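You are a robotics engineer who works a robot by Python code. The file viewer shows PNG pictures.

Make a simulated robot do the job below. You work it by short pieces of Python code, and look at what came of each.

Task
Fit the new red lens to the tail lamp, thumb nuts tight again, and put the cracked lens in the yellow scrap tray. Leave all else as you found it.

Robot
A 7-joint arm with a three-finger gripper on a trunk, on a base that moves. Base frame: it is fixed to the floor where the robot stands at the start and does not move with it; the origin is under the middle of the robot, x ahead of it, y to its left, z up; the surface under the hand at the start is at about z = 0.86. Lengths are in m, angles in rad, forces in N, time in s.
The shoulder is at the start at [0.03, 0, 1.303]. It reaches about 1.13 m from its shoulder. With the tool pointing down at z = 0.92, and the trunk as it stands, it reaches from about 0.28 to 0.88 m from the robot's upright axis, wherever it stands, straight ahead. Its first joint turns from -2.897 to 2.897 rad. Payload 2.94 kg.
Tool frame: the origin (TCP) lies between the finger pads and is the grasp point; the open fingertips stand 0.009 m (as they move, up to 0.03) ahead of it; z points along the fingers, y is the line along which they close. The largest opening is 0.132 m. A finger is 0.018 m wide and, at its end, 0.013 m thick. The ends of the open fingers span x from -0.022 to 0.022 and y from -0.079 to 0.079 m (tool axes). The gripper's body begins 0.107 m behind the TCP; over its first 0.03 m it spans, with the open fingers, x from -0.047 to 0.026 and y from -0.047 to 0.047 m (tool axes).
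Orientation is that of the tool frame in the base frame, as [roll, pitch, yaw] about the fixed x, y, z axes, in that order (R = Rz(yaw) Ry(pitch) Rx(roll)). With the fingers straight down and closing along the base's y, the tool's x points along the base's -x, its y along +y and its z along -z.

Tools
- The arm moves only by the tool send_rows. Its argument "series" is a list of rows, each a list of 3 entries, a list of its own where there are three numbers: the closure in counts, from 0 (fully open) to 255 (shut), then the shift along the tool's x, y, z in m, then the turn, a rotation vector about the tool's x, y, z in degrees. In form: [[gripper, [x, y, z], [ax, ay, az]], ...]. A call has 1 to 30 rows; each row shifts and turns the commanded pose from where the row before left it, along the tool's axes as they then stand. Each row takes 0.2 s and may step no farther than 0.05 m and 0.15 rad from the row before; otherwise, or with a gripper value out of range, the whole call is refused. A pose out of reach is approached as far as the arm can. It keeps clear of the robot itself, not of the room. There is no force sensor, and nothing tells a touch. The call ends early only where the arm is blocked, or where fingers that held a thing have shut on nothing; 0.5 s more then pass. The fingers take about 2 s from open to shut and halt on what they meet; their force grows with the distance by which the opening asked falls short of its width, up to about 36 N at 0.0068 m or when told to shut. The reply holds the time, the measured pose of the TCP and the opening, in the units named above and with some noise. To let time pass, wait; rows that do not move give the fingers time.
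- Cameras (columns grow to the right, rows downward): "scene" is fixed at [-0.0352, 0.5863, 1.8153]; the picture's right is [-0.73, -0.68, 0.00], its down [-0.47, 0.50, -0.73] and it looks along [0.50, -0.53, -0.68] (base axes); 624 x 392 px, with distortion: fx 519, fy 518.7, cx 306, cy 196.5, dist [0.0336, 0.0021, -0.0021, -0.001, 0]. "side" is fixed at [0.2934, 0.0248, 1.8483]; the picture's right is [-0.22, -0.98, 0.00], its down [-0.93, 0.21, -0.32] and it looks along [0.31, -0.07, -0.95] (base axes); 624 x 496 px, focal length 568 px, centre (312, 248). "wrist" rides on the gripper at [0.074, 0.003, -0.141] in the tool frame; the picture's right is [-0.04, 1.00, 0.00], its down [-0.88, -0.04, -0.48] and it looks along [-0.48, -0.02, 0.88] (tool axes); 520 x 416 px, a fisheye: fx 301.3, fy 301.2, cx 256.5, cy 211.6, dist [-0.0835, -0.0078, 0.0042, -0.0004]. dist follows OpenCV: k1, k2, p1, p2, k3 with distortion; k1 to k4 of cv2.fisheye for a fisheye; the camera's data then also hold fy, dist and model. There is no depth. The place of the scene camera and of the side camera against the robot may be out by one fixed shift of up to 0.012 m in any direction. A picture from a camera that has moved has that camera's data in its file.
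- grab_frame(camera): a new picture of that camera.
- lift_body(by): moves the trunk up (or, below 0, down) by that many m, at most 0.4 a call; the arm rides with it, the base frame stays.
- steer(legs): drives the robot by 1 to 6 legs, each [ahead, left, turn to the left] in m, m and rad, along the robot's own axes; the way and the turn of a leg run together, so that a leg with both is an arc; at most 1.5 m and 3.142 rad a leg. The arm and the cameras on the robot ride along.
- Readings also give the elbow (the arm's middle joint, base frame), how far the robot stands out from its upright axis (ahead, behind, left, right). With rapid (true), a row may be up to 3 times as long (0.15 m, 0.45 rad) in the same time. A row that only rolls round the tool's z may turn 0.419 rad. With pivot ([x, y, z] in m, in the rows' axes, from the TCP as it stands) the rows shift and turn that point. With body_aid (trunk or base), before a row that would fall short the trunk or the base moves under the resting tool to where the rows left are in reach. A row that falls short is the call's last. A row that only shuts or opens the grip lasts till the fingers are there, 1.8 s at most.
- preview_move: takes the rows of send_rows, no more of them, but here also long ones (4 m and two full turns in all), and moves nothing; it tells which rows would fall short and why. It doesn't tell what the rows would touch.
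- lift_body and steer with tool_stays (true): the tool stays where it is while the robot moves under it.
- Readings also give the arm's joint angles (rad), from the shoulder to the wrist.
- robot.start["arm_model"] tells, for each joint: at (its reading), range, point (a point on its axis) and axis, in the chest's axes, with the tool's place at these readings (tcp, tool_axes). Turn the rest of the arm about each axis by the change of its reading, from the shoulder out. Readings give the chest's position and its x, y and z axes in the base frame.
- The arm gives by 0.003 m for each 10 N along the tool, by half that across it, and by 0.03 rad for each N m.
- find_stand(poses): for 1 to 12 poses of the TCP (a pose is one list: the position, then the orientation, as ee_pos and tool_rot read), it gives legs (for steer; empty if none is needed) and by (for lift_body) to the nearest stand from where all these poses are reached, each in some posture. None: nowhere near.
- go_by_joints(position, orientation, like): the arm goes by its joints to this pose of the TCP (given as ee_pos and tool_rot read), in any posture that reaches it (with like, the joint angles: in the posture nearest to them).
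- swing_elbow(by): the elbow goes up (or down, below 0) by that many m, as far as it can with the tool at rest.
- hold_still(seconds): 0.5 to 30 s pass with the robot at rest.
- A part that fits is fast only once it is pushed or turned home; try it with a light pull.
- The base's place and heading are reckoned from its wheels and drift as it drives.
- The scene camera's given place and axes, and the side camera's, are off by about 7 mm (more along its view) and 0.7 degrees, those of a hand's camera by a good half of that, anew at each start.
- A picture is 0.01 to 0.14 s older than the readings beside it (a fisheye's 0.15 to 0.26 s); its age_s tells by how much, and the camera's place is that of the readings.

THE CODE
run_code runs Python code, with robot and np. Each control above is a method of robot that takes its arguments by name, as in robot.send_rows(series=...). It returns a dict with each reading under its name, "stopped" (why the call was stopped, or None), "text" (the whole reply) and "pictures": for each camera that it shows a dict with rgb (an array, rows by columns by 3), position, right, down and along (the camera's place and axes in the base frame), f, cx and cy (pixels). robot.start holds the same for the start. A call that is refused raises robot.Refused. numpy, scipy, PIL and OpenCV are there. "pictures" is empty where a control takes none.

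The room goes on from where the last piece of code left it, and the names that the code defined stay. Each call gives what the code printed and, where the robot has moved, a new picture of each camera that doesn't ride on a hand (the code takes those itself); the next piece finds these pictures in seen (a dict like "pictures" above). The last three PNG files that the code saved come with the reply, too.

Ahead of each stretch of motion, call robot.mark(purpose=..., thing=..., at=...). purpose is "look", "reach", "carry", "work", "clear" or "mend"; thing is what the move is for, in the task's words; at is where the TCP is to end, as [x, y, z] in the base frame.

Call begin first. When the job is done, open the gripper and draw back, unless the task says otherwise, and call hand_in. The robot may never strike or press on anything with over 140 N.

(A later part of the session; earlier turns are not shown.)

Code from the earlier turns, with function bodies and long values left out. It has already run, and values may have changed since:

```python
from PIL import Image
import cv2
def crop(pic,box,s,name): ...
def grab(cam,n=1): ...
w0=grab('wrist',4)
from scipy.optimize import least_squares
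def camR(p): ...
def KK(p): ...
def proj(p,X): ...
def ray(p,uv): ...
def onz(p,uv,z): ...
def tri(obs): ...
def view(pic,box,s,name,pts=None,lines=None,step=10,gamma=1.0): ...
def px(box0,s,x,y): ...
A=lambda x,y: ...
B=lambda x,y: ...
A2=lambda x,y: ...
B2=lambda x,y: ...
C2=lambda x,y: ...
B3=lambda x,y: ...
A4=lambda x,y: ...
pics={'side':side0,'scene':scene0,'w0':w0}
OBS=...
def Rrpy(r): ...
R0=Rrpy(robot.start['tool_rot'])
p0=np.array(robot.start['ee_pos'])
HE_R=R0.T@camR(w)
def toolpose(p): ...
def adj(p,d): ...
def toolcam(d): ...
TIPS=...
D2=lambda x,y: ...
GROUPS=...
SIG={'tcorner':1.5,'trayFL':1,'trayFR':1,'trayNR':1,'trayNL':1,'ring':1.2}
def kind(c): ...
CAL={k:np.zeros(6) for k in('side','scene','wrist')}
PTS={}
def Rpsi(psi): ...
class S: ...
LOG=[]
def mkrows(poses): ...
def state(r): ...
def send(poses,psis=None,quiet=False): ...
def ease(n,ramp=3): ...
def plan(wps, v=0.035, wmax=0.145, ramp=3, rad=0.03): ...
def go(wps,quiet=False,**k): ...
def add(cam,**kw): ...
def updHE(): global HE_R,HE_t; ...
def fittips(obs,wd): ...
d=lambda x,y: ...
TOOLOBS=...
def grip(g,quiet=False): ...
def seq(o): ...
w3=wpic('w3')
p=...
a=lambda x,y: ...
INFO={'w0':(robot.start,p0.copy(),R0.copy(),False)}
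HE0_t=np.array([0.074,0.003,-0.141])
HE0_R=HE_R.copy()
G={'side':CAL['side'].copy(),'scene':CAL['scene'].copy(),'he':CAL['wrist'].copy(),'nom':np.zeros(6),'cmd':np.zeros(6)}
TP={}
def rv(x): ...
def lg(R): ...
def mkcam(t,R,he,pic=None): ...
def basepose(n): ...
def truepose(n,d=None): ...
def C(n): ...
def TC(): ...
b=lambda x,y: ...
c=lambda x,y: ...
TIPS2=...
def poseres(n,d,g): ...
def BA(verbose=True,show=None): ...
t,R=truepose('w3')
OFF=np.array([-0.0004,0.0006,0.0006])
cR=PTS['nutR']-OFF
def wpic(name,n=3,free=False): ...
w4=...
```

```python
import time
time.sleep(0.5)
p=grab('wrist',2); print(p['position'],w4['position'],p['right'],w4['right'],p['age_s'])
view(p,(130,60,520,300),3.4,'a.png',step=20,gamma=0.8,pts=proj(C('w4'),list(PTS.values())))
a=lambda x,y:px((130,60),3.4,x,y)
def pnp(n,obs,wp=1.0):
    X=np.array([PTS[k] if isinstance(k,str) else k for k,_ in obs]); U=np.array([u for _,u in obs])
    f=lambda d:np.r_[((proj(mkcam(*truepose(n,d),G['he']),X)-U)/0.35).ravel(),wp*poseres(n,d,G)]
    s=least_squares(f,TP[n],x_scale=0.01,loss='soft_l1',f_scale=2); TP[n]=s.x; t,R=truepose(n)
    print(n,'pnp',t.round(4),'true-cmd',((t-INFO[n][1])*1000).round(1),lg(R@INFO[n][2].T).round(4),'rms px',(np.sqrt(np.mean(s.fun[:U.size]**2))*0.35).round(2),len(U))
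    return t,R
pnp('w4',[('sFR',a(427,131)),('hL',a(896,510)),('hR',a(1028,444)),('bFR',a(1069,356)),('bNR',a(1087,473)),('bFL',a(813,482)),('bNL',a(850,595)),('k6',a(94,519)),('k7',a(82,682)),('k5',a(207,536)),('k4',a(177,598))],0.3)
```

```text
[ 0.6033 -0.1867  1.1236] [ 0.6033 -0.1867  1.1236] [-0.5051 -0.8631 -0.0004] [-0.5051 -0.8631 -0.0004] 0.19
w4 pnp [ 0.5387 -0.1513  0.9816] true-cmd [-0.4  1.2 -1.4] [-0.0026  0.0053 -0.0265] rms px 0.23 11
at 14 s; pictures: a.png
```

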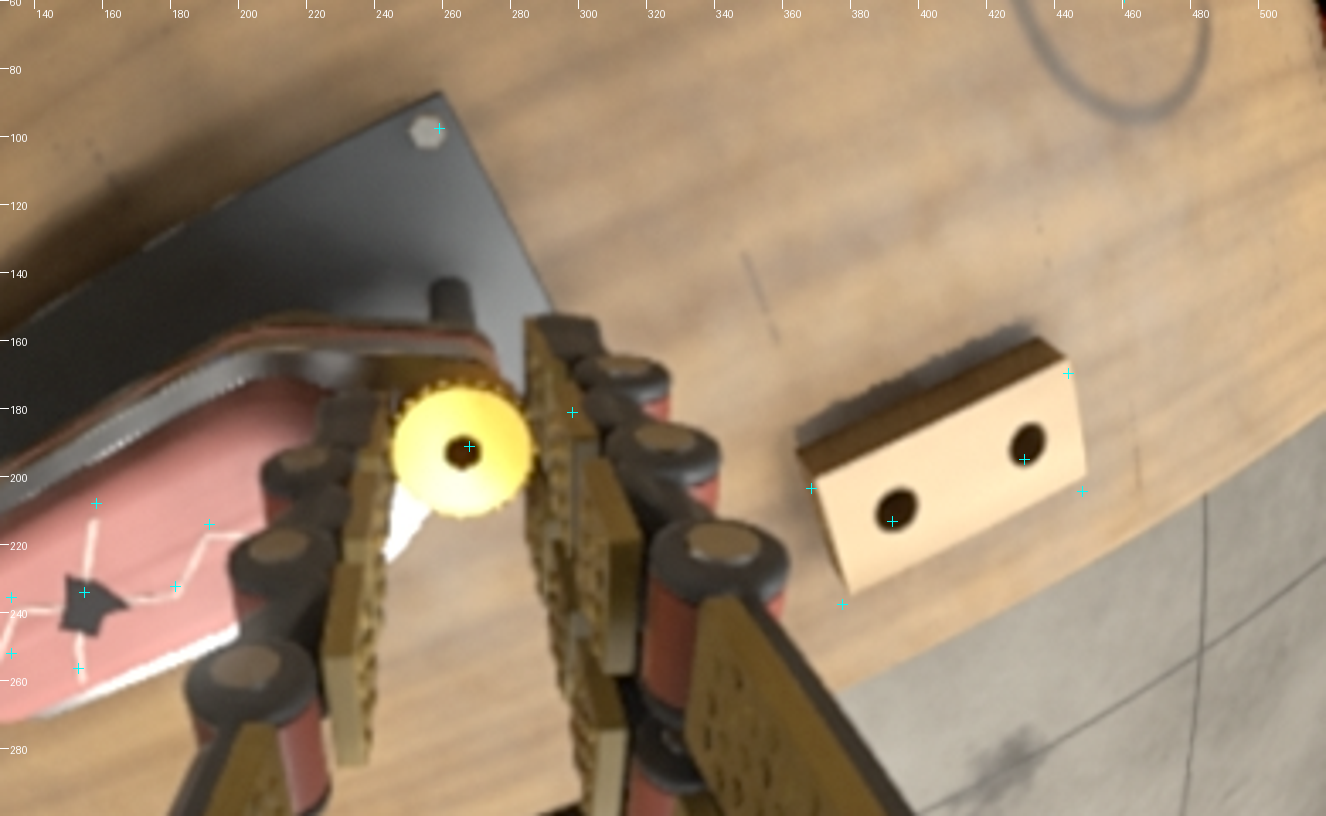

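```python
def still(s=0.5):
    S.r=robot.hold_still(seconds=s); state(S.r)
still()
w4=wpic('w4')
view(w4,(20,80,290,310),5,'a.png',step=20,gamma=0.8)
view(w4,(350,150,460,250),9,'b.png',step=20,gamma=0.8)
im=np.hstack([w3['rgb'][150:225,230:300],w4['rgb'][150:225,230:300]]); Image.fromarray(im).resize((1400,750),Image.BICUBIC).save('c.png')
```

```text
t 14.9 stopped None pos [0.5387, -0.151, 0.9821] cmd [ 0.5391 -0.1524  0.983 ] rot [-3.14, 0.002, -0.486] psi 2.65 w 0.0236 g 230 q [0.293, 0.36, 0.648, 1.635, 0.007, 0.496, -2.955]
w4 tool [ 0.5388 -0.1502  0.9824] err mm [-0.3  2.2 -0.6] rot err [0.0009 0.0019 0.0055]
at 15 s; pictures: scene, side, a.png, b.png, c.png
```

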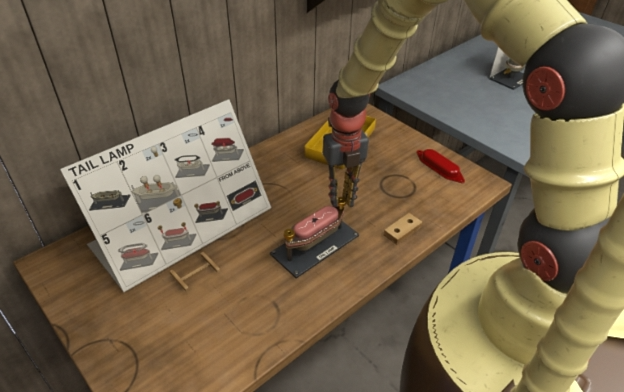

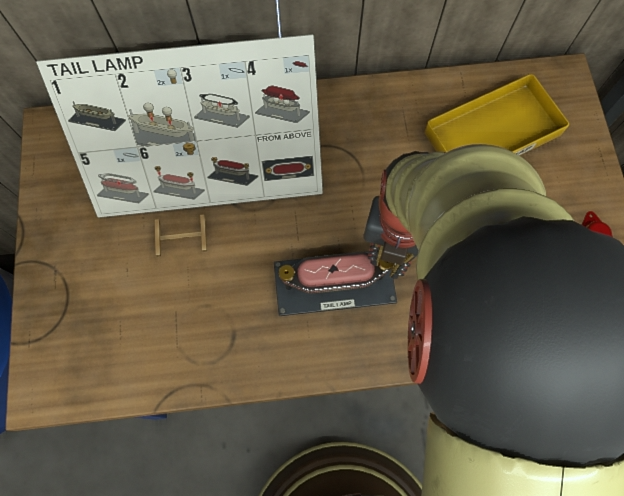

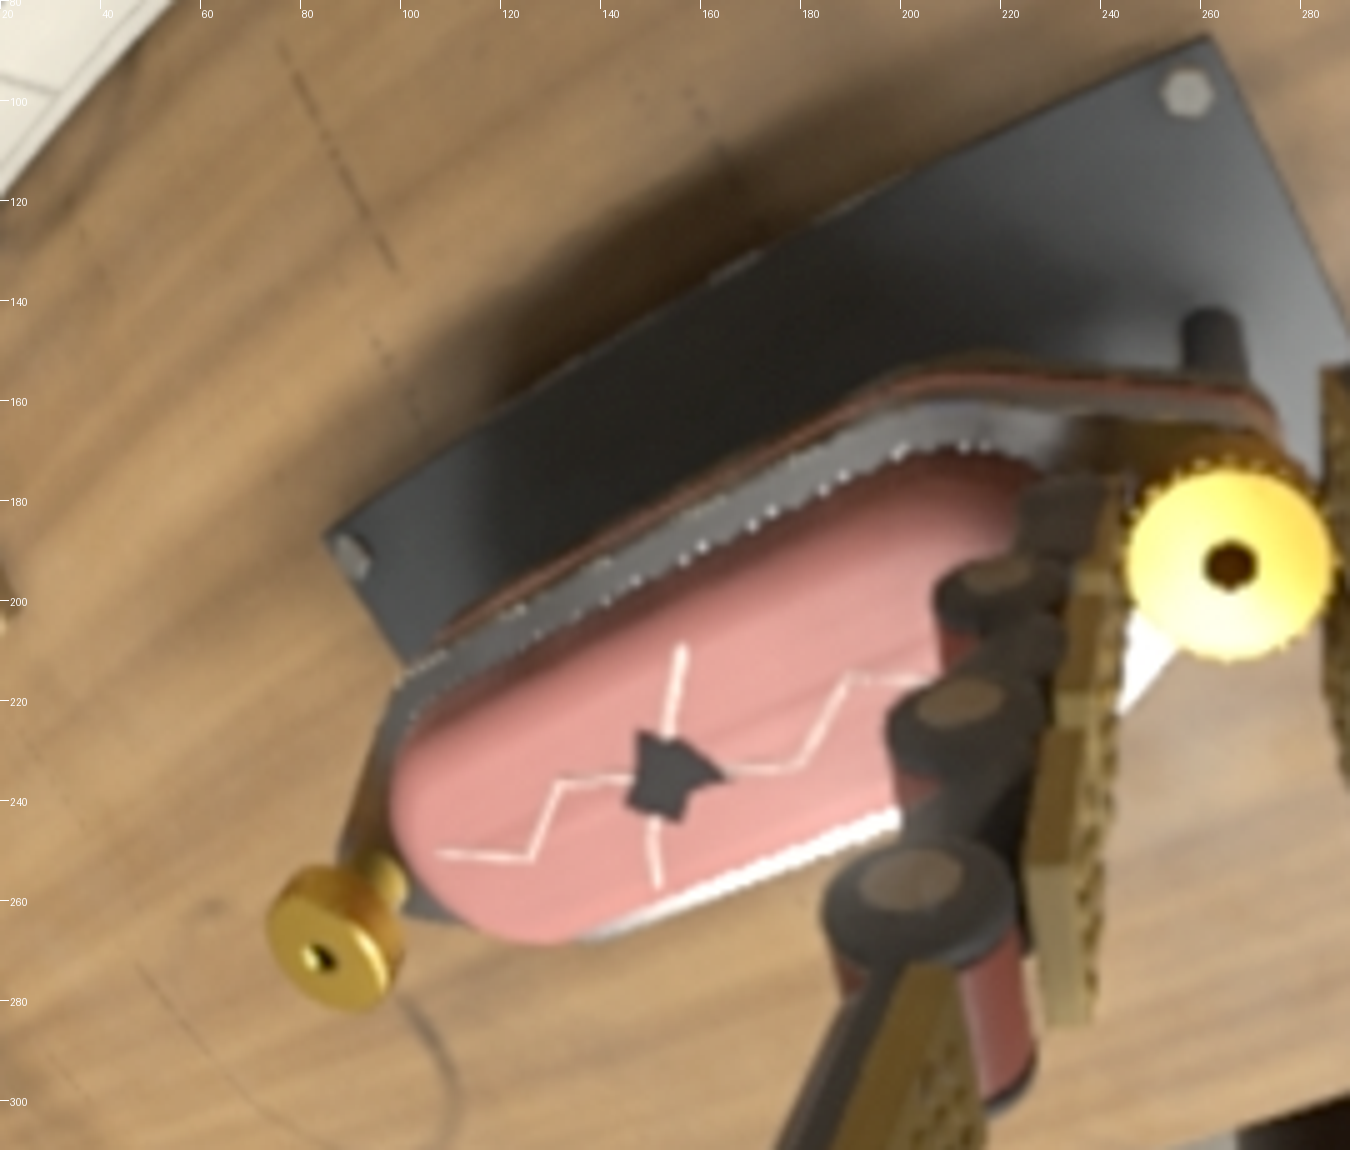

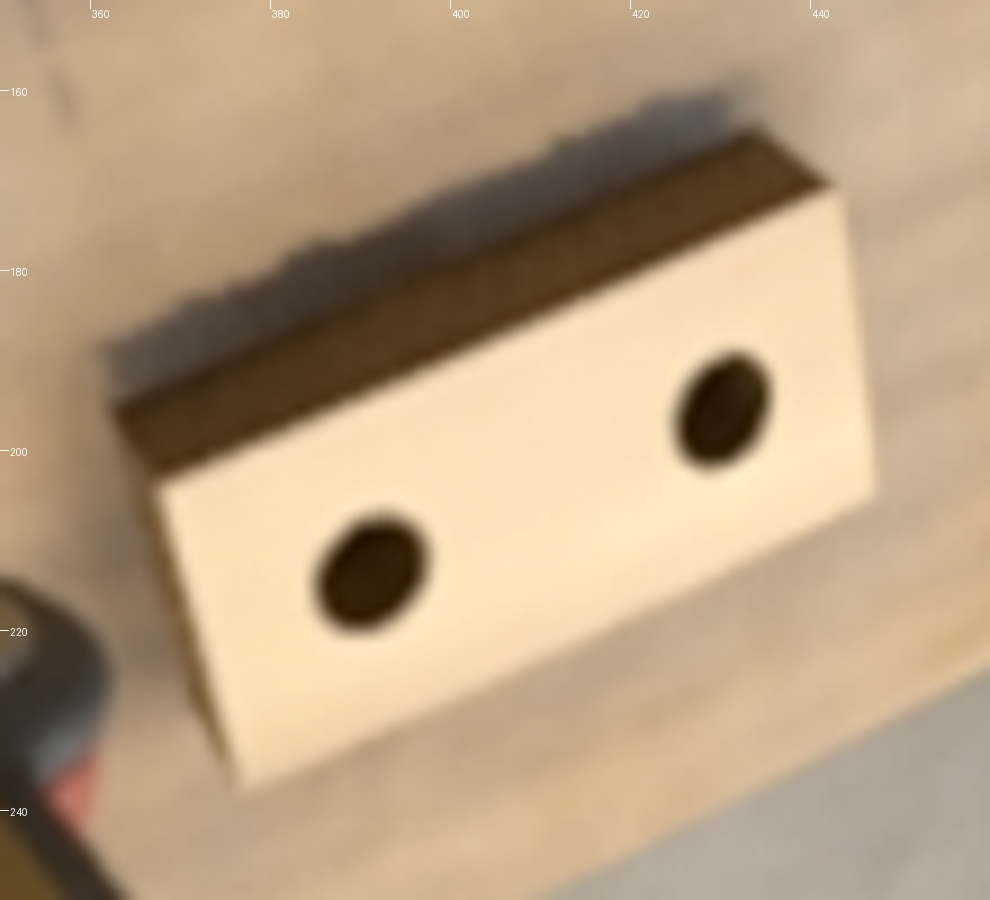

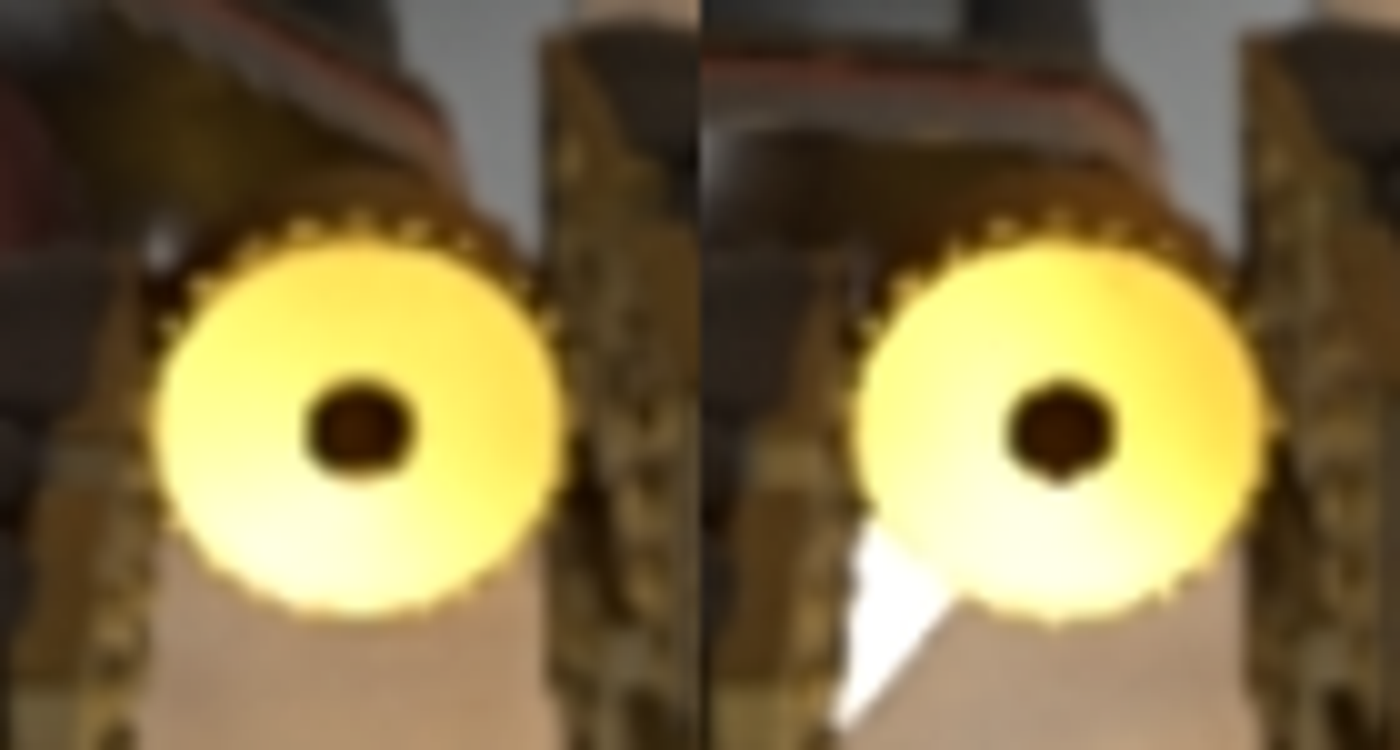

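```python
a=lambda x,y:px((20,80),5,x,y); b=lambda x,y:px((350,150),9,x,y)
add('w4',sFR=a(1188,93),sFL=a(351,557),nutL=a(320,958),chip=a(668,778),k1=a(436,853),k2=a(532,859),k3=a(560,783),k4=a(799,767),k5=a(849,679),k6=a(683,644),k7=a(659,890),
    hL=b(372,573),hR=b(723,410),bFR=b(840,185),bNR=b(877,494),bFL=b(156,486),bNL=b(243,793))
BA(False,show=['nutL','nutR','chip','sFR','sFL','hL','hR','lensN','lensF','ring','rackFR'])
print(truepose('w3')[0],truepose('w4')[0])
# table height from the block's foot
for k,uv in (('bFR',b(757,125)),('bFL',b(108,404))):
    s=least_squares(lambda z:proj(C('w4'),np.r_[PTS[k][:2],z])[0]-uv,[0.86]); print(s.x,s.fun)
print('hole dia',np.linalg.norm(onz(C('w4'),b(372,513),0.878)-onz(C('w4'),b(372,634),0.878)))
```

```text
side [ 0.0022 -0.003   0.0023 -0.0036 -0.0057 -0.0051]
scene [-0.0086 -0.0007  0.0052  0.0108  0.0075 -0.0045]
he [-0.0053 -0.0029  0.0026 -0.0064  0.0009  0.0114]
nom [-0.0001  0.0001 -0.     -0.0007  0.0001  0.0004]
cmd [-0.0004  0.0009  0.0006 -0.0013  0.0011 -0.0003]
w2 true-cmd mm [-0.7  0.6  0.8] [-0.0018  0.0013 -0.0008] 
w3 true-cmd mm [-0.3  1.8  0.5] [-0.0006  0.0018 -0.0013] 
w4 true-cmd mm [-0.3  1.3 -0.7] [0.0007 0.0021 0.0055] 
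w1 true-cmd mm [-0.2  1.6  0.8] [-0.0032  0.003  -0.0005] 
w0 true-cmd mm [-0.   0.2  0.1] [ 0.0002  0.0006 -0.0005] 
nutL [0.5553 0.0122 0.9592] [0.0006 0.0007 0.0006] 
nutR [ 0.5388 -0.1515  0.9592] [0.0004 0.0004 0.0006] 
chip [ 0.547  -0.0643  0.9489] [0.0005 0.0005 0.0007] 
sFL [0.5984 0.0232 0.8682] [0.0007 0.0008 0.0009] 
hL [ 0.4197 -0.233   0.8777] [0.0004 0.0004 0.0007] 
hR [ 0.4148 -0.2828  0.8777] [0.0004 0.0004 0.0007] 
ring [ 0.529  -0.3943  0.8553] [0.0012 0.0014 0.0019] 
lensN [ 0.4097 -0.534   0.8622] [0.0007 0.0008 0.001 ] 
lensF [ 0.5702 -0.5629  0.8622] [0.001  0.0009 0.0011] 
rackFR [0.7243 0.1426 0.8662] [0.0011 0.0013 0.0011] 
sFR [ 0.5789 -0.1706  0.8682] [0.0004 0.0004 0.0009] 
[ 0.53857962 -0.15110543  0.98171883] [ 0.53881707 -0.15114743  0.98225973]
[0.85803528] [ 0.21933594 -0.29200176]
[0.85831185] [-0.5243166   0.36210386]
hole dia 0.016014228890612225
at 15 s; pictures: none, as the robot has not moved
```

```python
OFF=G['cmd'][:3].copy(); cR=PTS['nutR']-OFF; cL=PTS['nutL']-OFF; print(cR,cL)
def gray(p): return cv2.cvtColor(p['rgb'],cv2.COLOR_RGB2GRAY).astype(np.float32)
def samp(g,uv,shape): return cv2.remap(g,(uv[:,0]-0.5).reshape(shape).astype(np.float32),(uv[:,1]-0.5).reshape(shape).astype(np.float32),cv2.INTER_CUBIC)
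def match(n,ref,X,h=8,sr=5,up=4):
    cn,cr=C(n),C(ref); u0=proj(cn,X)[0]
    if not(h+2<u0[0]<518-h and h+2<u0[1]<414-h) or np.hypot(u0[0]-256,u0[1]-211)>280: return None,0
    def grid(h):
        s=np.arange(-h*up,h*up+1)/up; U,V=np.meshgrid(s,s); return np.c_[U.ravel(),V.ravel()]+u0,U.shape
    uv,sh=grid(h); T=samp(gray(pics[ref]),proj(cr,onz(cn,uv,X[2])),sh)
    uv,sh=grid(h+sr); I=samp(gray(pics[n]),uv,sh)
    m=cv2.matchTemplate(I,T,cv2.TM_CCOEFF_NORMED); j,i=np.unravel_index(m.argmax(),m.shape)
    if min(i,j)==0 or max(i,j)==m.shape[0]-1: return None,0
    par=lambda a,b,c:0.5*(a-c)/(a-2*b+c)
    return u0+(np.array([i+par(*m[j,i-1:i+2]),j+par(*m[j-1:j+2,i])])/up-sr),m.max()
FIX=['sFR','sFL','sNR','sNL','hL','hR','bFR','bNR','bFL','bNL','rackFR','rackNR']; OLD=['chip']+['k%d'%i for i in range(1,8)]
def auto(n,keys,th=0.9,wp=1.0):
    for it in range(2):
        obs=[]
        for k in keys:
            refs=[c for c in OBS[k] if kind(c)=='wrist' and c!=n]
            if not refs: continue
            refs.sort(key=lambda c:np.linalg.norm(C(c)['position']-C(n)['position']))
            uv,sc=max([match(n,c,PTS[k]) for c in refs[:2]],key=lambda x:x[1])
            if sc>th: obs.append((k,uv))
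        if len(obs)<1: print('no landmarks'); return truepose(n)
        if it==0:
            import io,contextlib
            with contextlib.redirect_stdout(io.StringIO()): pnp(n,obs,wp)
    print([k for k,_ in obs]); S.obs=obs; return pnp(n,obs,wp)
def chain(*parts):
    # parts: ('g',counts) | ('w',rows) | (wps,kwargs)
    sv=(S.p.copy(),S.psi,S.g); out=[]
    for a,b in parts:
        if isinstance(a,str): o=np.array([np.r_[S.p,S.psi,b]]) if a=='g' else np.array([np.r_[S.p,S.psi,S.g]]*b)
        else: o=plan(a,**b)
        out.append(o); S.p,S.psi,S.g=o[-1,:3].copy(),o[-1,3],o[-1,4]
    S.p,S.psi,S.g=sv; return out
def run(*parts):
    out=chain(*parts); cur=np.zeros((0,5))
    for o in out:
        if len(cur) and len(cur)+len(o)>30: send(*seq(cur),quiet=True); cur=np.zeros((0,5))
        cur=np.vstack([cur,o])
    return send(*seq(cur))
SP=dict(wmax=0.41,ramp=2)
def unscrew(c,zg,lo,hi,up=0.003):
    run(([((c[0],c[1],zg),S.psi,230)],dict(ramp=1)),('g',186),([((c[0],c[1],zg),lo,186)],SP),('g',230),([((c[0],c[1],zg+up),hi,230)],SP),('w',2))
unscrew(cR,0.9815,-3.2,2.65)
wpic('w5'); auto('w5',FIX+OLD)
view(pics['w5'],(180,110,380,290),5,'b.png',step=20,gamma=0.8,pts=proj(C('w5'),[PTS['nutR']]))
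```

```text
[ 0.53913225 -0.15233604  0.95858899] [0.55566324 0.01138804 0.95859569]
t 24.1 stopped None pos [0.5386, -0.1512, 0.9813] cmd [ 0.5391 -0.1523  0.9845] rot [-3.141, -0.001, -0.49] psi 2.65 w 0.0236 g 230 q [0.291, 0.346, 0.67, 1.621, 0.003, 0.499, -2.948]
w5 tool [ 0.5386 -0.1509  0.982 ] err mm [-0.5  1.4 -2.5] rot err [ 0.0005 -0.0012 -0.    ]
['sFR', 'sFL', 'hL', 'hR', 'bFR', 'bNR', 'bFL', 'bNL', 'rackNR', 'chip', 'k1', 'k2', 'k3', 'k4', 'k5', 'k6', 'k7']
w5 pnp [ 0.5391 -0.1514  0.9824] true-cmd [ 0.   0.9 -2.1] [-0.0005 -0.0008 -0.0015] rms px 0.15 17
at 24 s; pictures: scene, side, b.png
```

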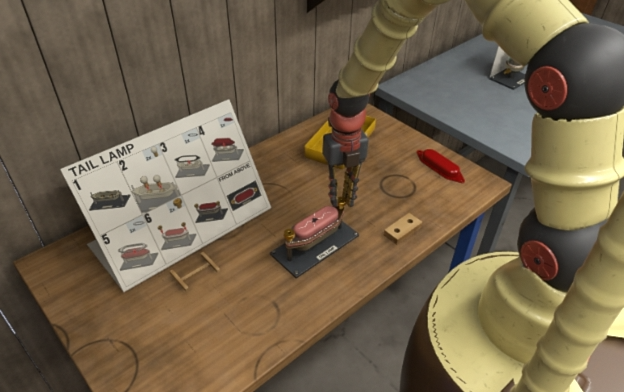

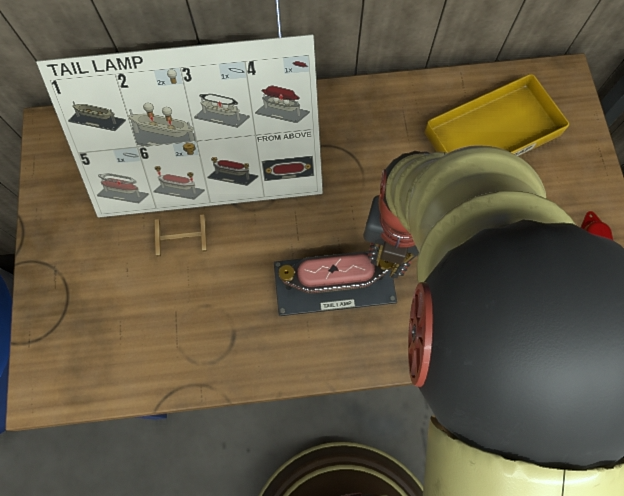

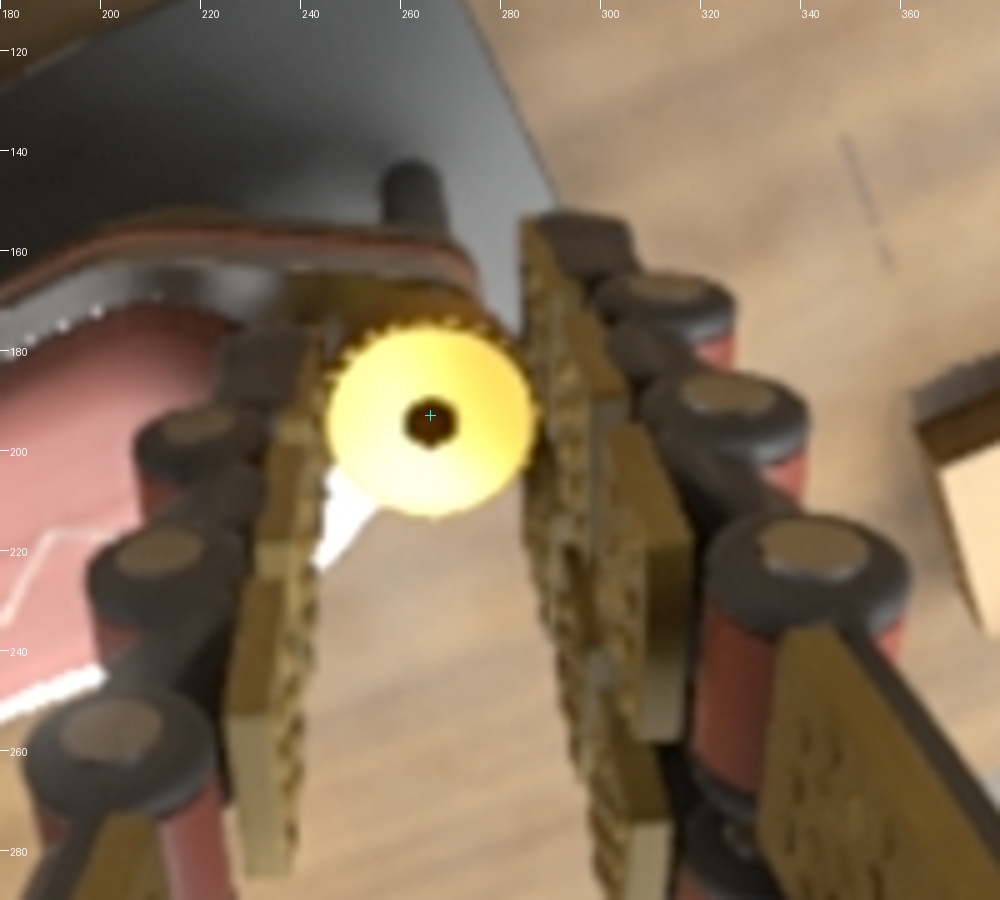

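```python
def holepx(n,u0=(266,193),h=9):
    g=gray(pics[n]); u0=np.array(u0,float)
    for it in range(3):
        s=np.arange(-h*4,h*4+1)/4; U,V=np.meshgrid(s,s); I=samp(g,np.c_[U.ravel(),V.ravel()]+u0,U.shape); m=np.hypot(U,V)<=h
        th=(np.percentile(I[m],8)+np.percentile(I[m],80))/2; k=m&(I<th); u0=u0+[U[k].mean(),V[k].mean()]
    return u0
def nutz(n,key):
    uv=holepx(n,proj(C(n),PTS[key])[0]); s=least_squares(lambda z:proj(C(n),np.r_[PTS[key][:2],z])[0]-uv,[0.96]); print(n,'hole px',uv.round(2),'nut rise mm',((s.x[0]-PTS[key][2])*1000).round(2),s.fun.round(2))
for n in('w3','w4','w5'): nutz(n,'nutR')
unscrew(cR,0.9825,-3.2,2.65)
wpic('w6'); auto('w6',FIX+OLD); nutz('w6','nutR')
view(pics['w6'],(180,110,380,290),5,'b.png',step=20,gamma=0.8,pts=proj(C('w6'),[PTS['nutR']]))
```

```text
w3 hole px [266.02 192.91] nut rise mm 0.19 [ 0.24 -0.02]
w4 hole px [266.19 193.13] nut rise mm 0.87 [ 0. -0.]
w5 hole px [266.25 194.55] nut rise mm 1.9 [-0.13  0.01]
t 33.4 stopped None pos [0.5378, -0.151, 0.984] cmd [ 0.5391 -0.1523  0.9855] rot [3.14, 0.002, -0.487] psi 2.65 w 0.0239 g 230 q [0.291, 0.339, 0.681, 1.611, 0.002, 0.508, -2.948]
w6 tool [ 0.5381 -0.151   0.9837] err mm [-1.   1.4 -1.8] rot err [-0.0007  0.0036  0.0042]
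['sFR', 'sFL', 'hL', 'hR', 'bFR', 'bNR', 'bFL', 'bNL', 'rackNR', 'chip', 'k1', 'k2', 'k3', 'k4', 'k5', 'k6', 'k7']
w6 pnp [ 0.5392 -0.1512  0.9833] true-cmd [ 0.   1.2 -2.2] [-0.0016  0.0028  0.0021] rms px 0.13 17
w6 hole px [266.36 193.81] nut rise mm 2.16 [ 0. -0.]
at 33 s; pictures: scene, side, b.png
```

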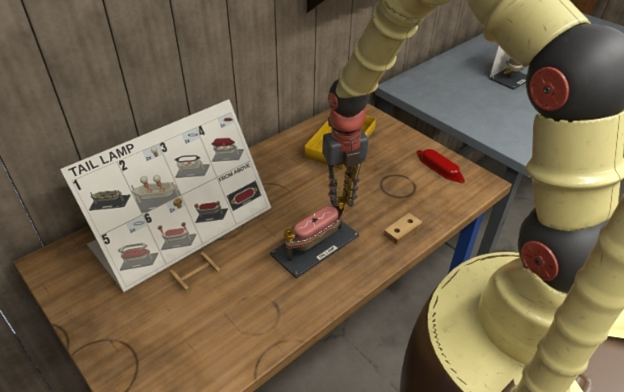

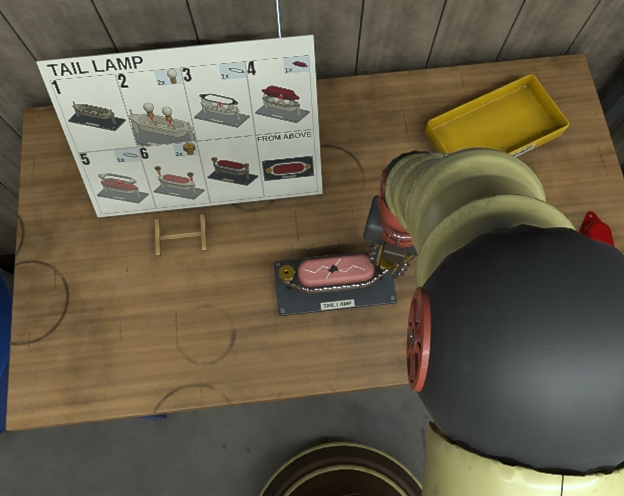

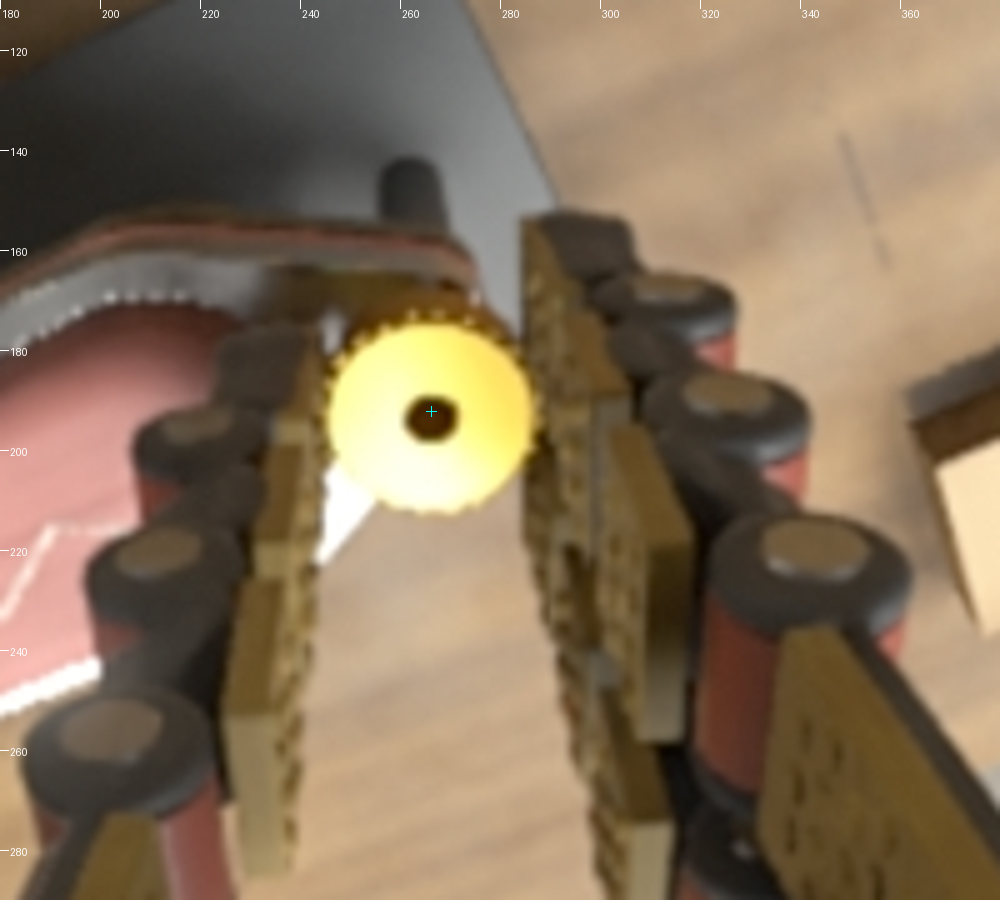

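```python
for k in (4,5):
    unscrew(cR,0.9805+0.00075*k,-3.2,2.65)
    n='wR%d'%k; wpic(n); t,R=auto(n,FIX+OLD); nutz(n,'nutR')
    if t[2]-S.p[2]>-0.0008: print('free?'); break
view(pics[n],(180,110,380,290),5,'b.png',step=20,gamma=0.8,pts=proj(C(n),[PTS['nutR']]))
```

```text
t 42.7 stopped None pos [0.5382, -0.1513, 0.9838] cmd [ 0.5391 -0.1523  0.9865] rot [-3.138, 0.001, -0.491] psi 2.65 w 0.0239 g 230 q [0.293, 0.333, 0.688, 1.609, 0.007, 0.506, -2.951]
wR4 tool [ 0.5385 -0.151   0.9847] err mm [-0.7  1.3 -1.8] rot err [ 0.0019 -0.0002  0.0005]
['sFR', 'sFL', 'hL', 'hR', 'bFR', 'bNR', 'bFL', 'bNL', 'rackNR', 'chip', 'k1', 'k2', 'k3', 'k5', 'k6', 'k7']
wR4 pnp [ 0.5391 -0.1513  0.9841] true-cmd [-0.   1.  -2.4] [ 0.0006 -0.0003 -0.0036] rms px 0.14 16
wR4 hole px [266.59 194.  ] nut rise mm 3.15 [-0.29  0.02]
t 51.9 stopped None pos [0.5391, -0.1526, 0.9868] cmd [ 0.5391 -0.1523  0.9872] rot [3.137, 0.002, -0.491] psi 2.65 w 0.0239 g 230 q [0.293, 0.346, 0.66, 1.625, -0.002, 0.51, -2.941]
wR5 tool [ 0.5377 -0.1527  0.9876] err mm [-1.5 -0.3  0.3] rot err [-0.0025  0.0026  0.0004]
['sFR', 'sFL', 'hL', 'hR', 'bFR', 'bNR', 'bFL', 'bNL', 'rackNR', 'chip', 'k1', 'k2', 'k3', 'k4', 'k5', 'k6', 'k7']
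wR5 pnp [ 0.5394 -0.1519  0.9875] true-cmd [0.3 0.4 0.3] [-0.0029  0.0023 -0.0076] rms px 0.21 17
wR5 hole px [266.42 193.73] nut rise mm 5.07 [-1.01  0.08]
free?
at 52 s; pictures: scene, side, b.png
```

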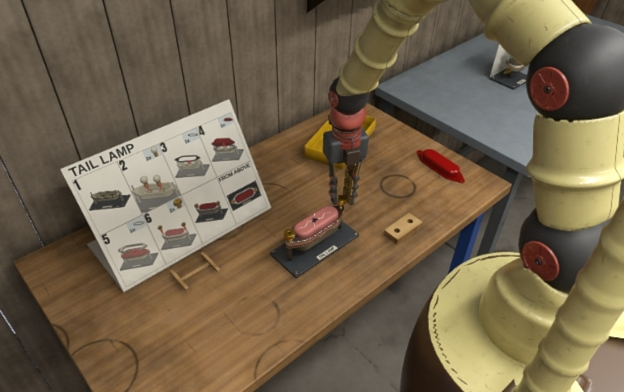

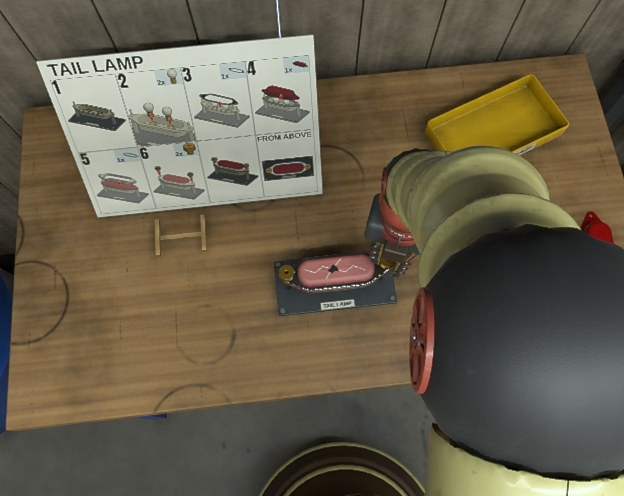

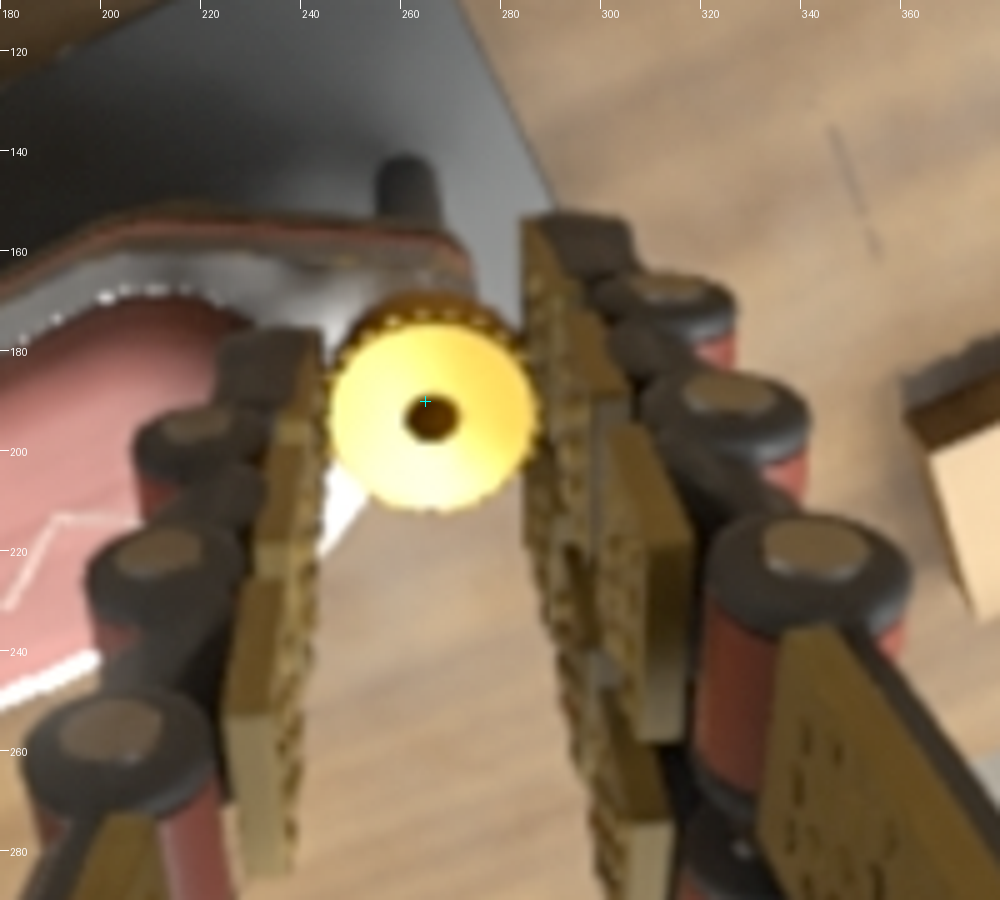

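```python
def circ(c,r,z,n=40):
    a=np.linspace(0,2*np.pi,n); return np.c_[c[0]+r*np.cos(a),c[1]+r*np.sin(a),np.full(n,z)]
def multi(items,name):
    ims=[]
    for it in items:
        view(*it[:3],'t_.png',**(it[3] if len(it)>3 else {})); ims.append(Image.open('t_.png').copy())
    W=sum(i.width for i in ims); H=max(i.height for i in ims); o=Image.new('RGB',(W,H)); x=0
    for i in ims: o.paste(i,(x,0)); x+=i.width
    import os; os.remove('t_.png'); o.save(name)
nL=PTS['nutL']; nR=PTS['nutR']
def nutmodel(c,zt): return [circ(c,0.012,zt),circ(c,0.012,zt-0.010),circ(c,0.0065,zt-0.025)]
multi([(pics['w4'],(65,240,115,290),14,dict(gamma=0.8)),(pics['w4'],(65,240,115,290),14,dict(gamma=0.8,lines=[proj(C('w4'),L) for L in nutmodel(nL,nL[2])]))],'a.png')
multi([(pics['scene'],(275,220,305,265),14,dict(gamma=0.7,lines=[proj(C('scene'),L) for L in nutmodel(nL,nL[2])])),(pics['scene'],(325,190,355,235),14,dict(gamma=0.7,lines=[proj(C('scene'),L) for L in nutmodel(nR,nR[2])]))],'b.png')
```

```text
at 52 s; pictures: a.png, b.png
```

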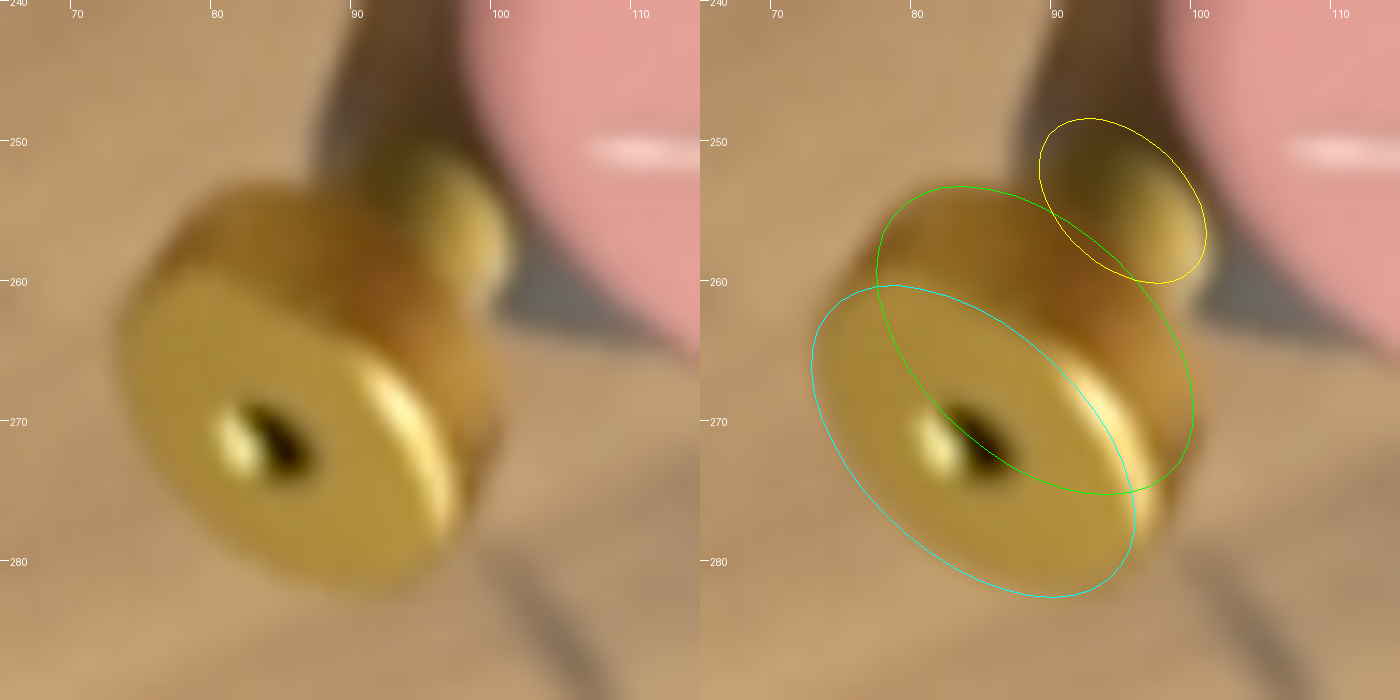

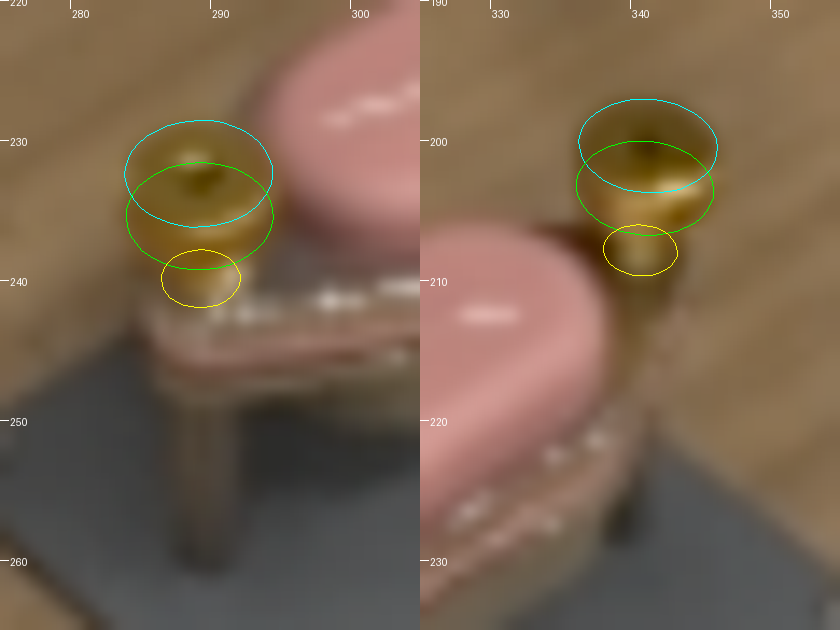

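```python
hR=PTS['hR']-OFF; hL=PTS['hL']-OFF
robot.mark(purpose='carry',thing='right thumb nut',at=[float(hR[0]),float(hR[1]),0.909])
run(([((cR[0],cR[1],1.008),2.65,230,0.008),((cR[0]-0.035,cR[1]-0.04,1.010),2.3,230),((hR[0]+0.005,hR[1]+0.005,0.960),1.55,230),((hR[0],hR[1],0.935),1.47,230,0.015)],dict(ramp=2)),('w',2))
wpic('w7',free=True); t,R=auto('w7',FIX+OLD)
print(holepx('w7'))
NUT=np.array([0.0001,0.0004,0.0])
view(pics['w7'],(0,0,520,416),2.5,'a.png',step=20,pts=proj(C('w7'),list(PTS.values())))
view(pics['w7'],(200,100,340,240),7,'b.png',step=20,gamma=0.8,lines=[proj(C('w7'),circ(PTS['hR'],0.0078,0.8777)),proj(C('w7'),circ(t+R@(NUT+[0,0,0.046]),0.0065,0.8777))])
```

```text
t 55.2 stopped None pos [0.4152, -0.2845, 0.9352] cmd [ 0.4151 -0.2837  0.935 ] rot [3.141, -0.006, -1.666] psi 1.47 w 0.0239 g 230 q [0.635, 0.354, 0.728, 1.714, -0.019, 0.339, -2.091]
w7 tool [ 0.4144 -0.284   0.9353] err mm [-0.7 -0.3  0.3] rot err [-0.0052  0.0023  0.0028]
['hL']
w7 pnp [ 0.4141 -0.2845  0.9351] true-cmd [-1.  -0.8  0.1] [-0.0059  0.0025  0.0029] rms px 0.2 1
[267.79260437 190.88048452]
at 55 s; pictures: scene, side, a.png, b.png
```

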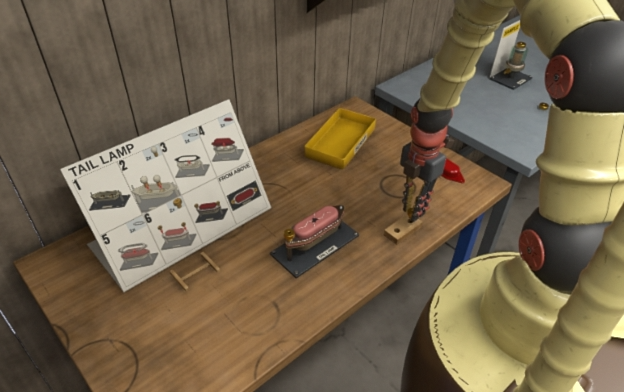

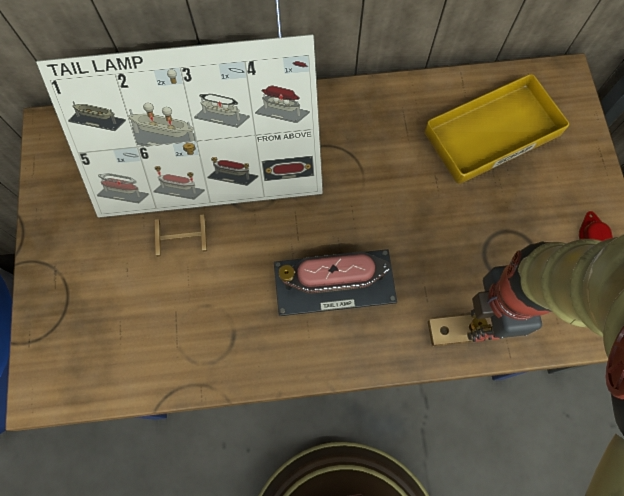

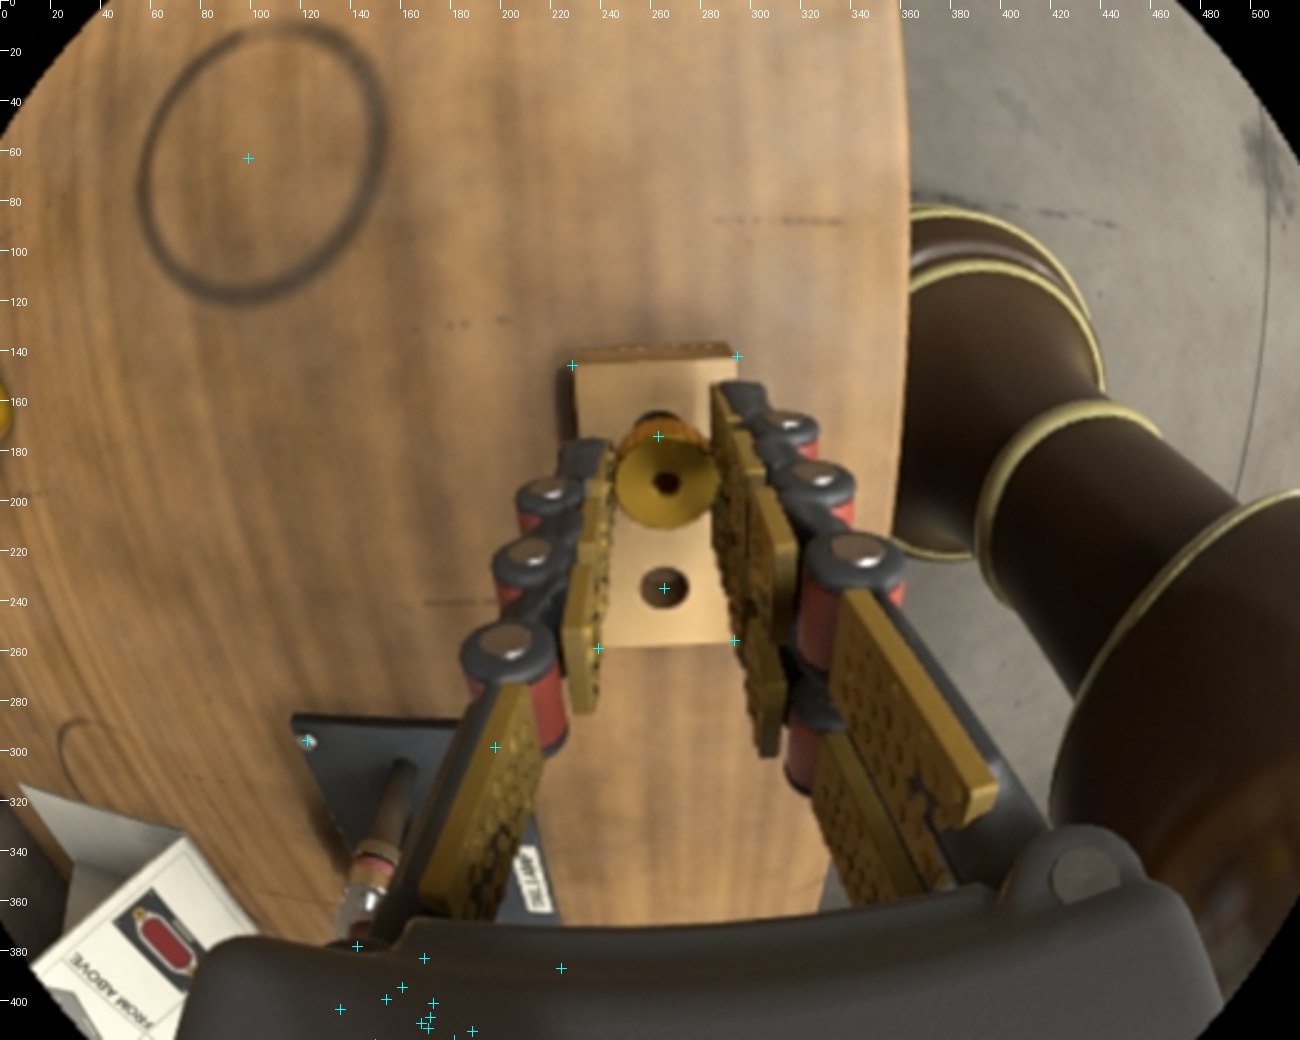

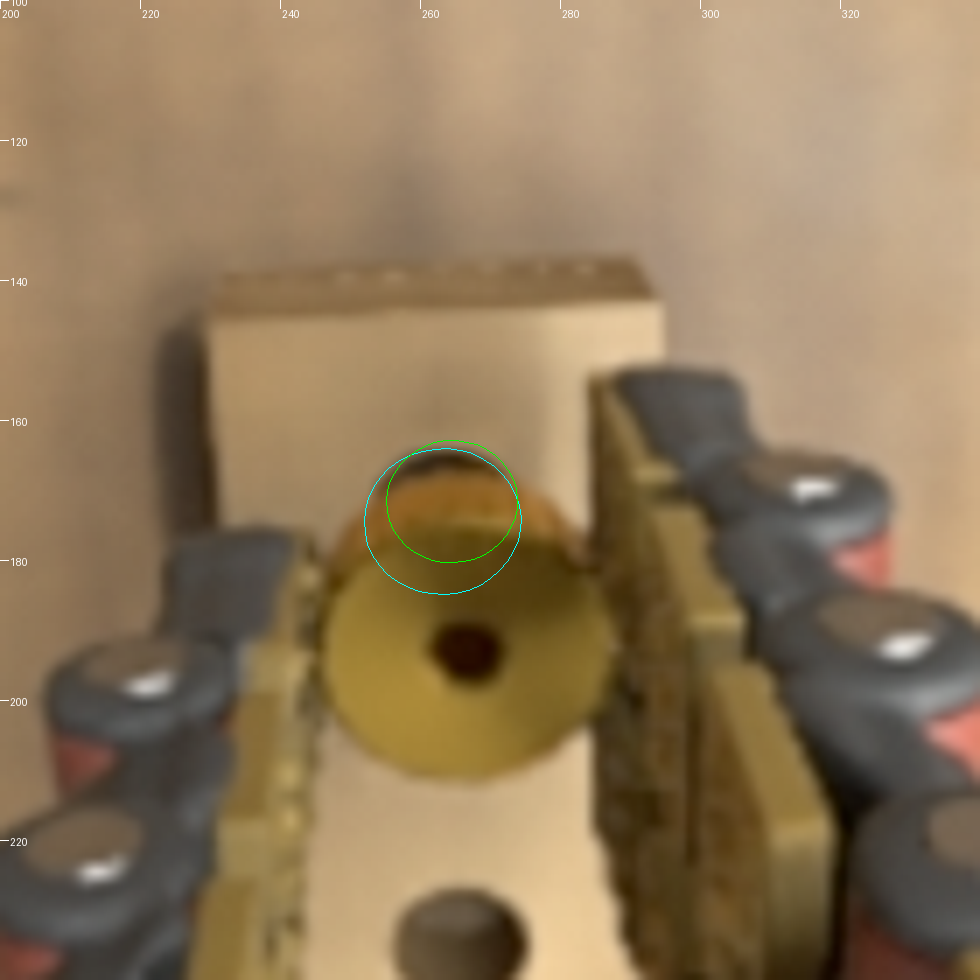

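```python
b=lambda x,y:px((200,100),7,x,y)
t,R=pnp('w7',S.obs+[('bFR',b(207,321)),('bNR',b(664,299)),('sFR',np.array([308,741])/2.5)])
add('w7',bFR=b(207,321),bNR=b(664,299),hL=S.obs[0][1])
e=(PTS['hR']-(t+R@(NUT+[0,0,0.046])))[:2]; print(e)
x,y=S.p[:2]+e*0.8
run(([((x,y,0.927),1.47,230,0.005),((x,y,0.9095),1.47,230,0.006)],dict(ramp=2)),('w',2))
wpic('w8'); t,R=auto('w8',FIX,th=0.85)
view(pics['w8'],(200,110,340,290),6,'b.png',step=20,gamma=0.8,pts=proj(C('w8'),[PTS[k] for k in FIX]),lines=[proj(C('w8'),circ(PTS['hR'],0.012,0.8877))])
```

```text
w7 pnp [ 0.4142 -0.2845  0.9351] true-cmd [-0.9 -0.8  0.1] [-0.0061  0.0026  0.003 ] rms px 0.25 4
[0.00108702 0.00199294]
t 57.0 stopped None pos [0.416, -0.2812, 0.9108] cmd [ 0.416  -0.2821  0.9095] rot [3.14, -0.004, -1.672] psi 1.47 w 0.0239 g 230 q [0.634, 0.4, 0.747, 1.688, -0.009, 0.302, -2.094]
w8 tool [ 0.4152 -0.2817  0.9106] err mm [-0.8  0.4  1.1] rot err [-0.003   0.002  -0.0004]
['hL', 'bFR']
w8 pnp [ 0.4149 -0.2822  0.9104] true-cmd [-1.1 -0.1  0.9] [-0.0034  0.0022 -0.0001] rms px 0.11 2
at 57 s; pictures: scene, side, b.png
```

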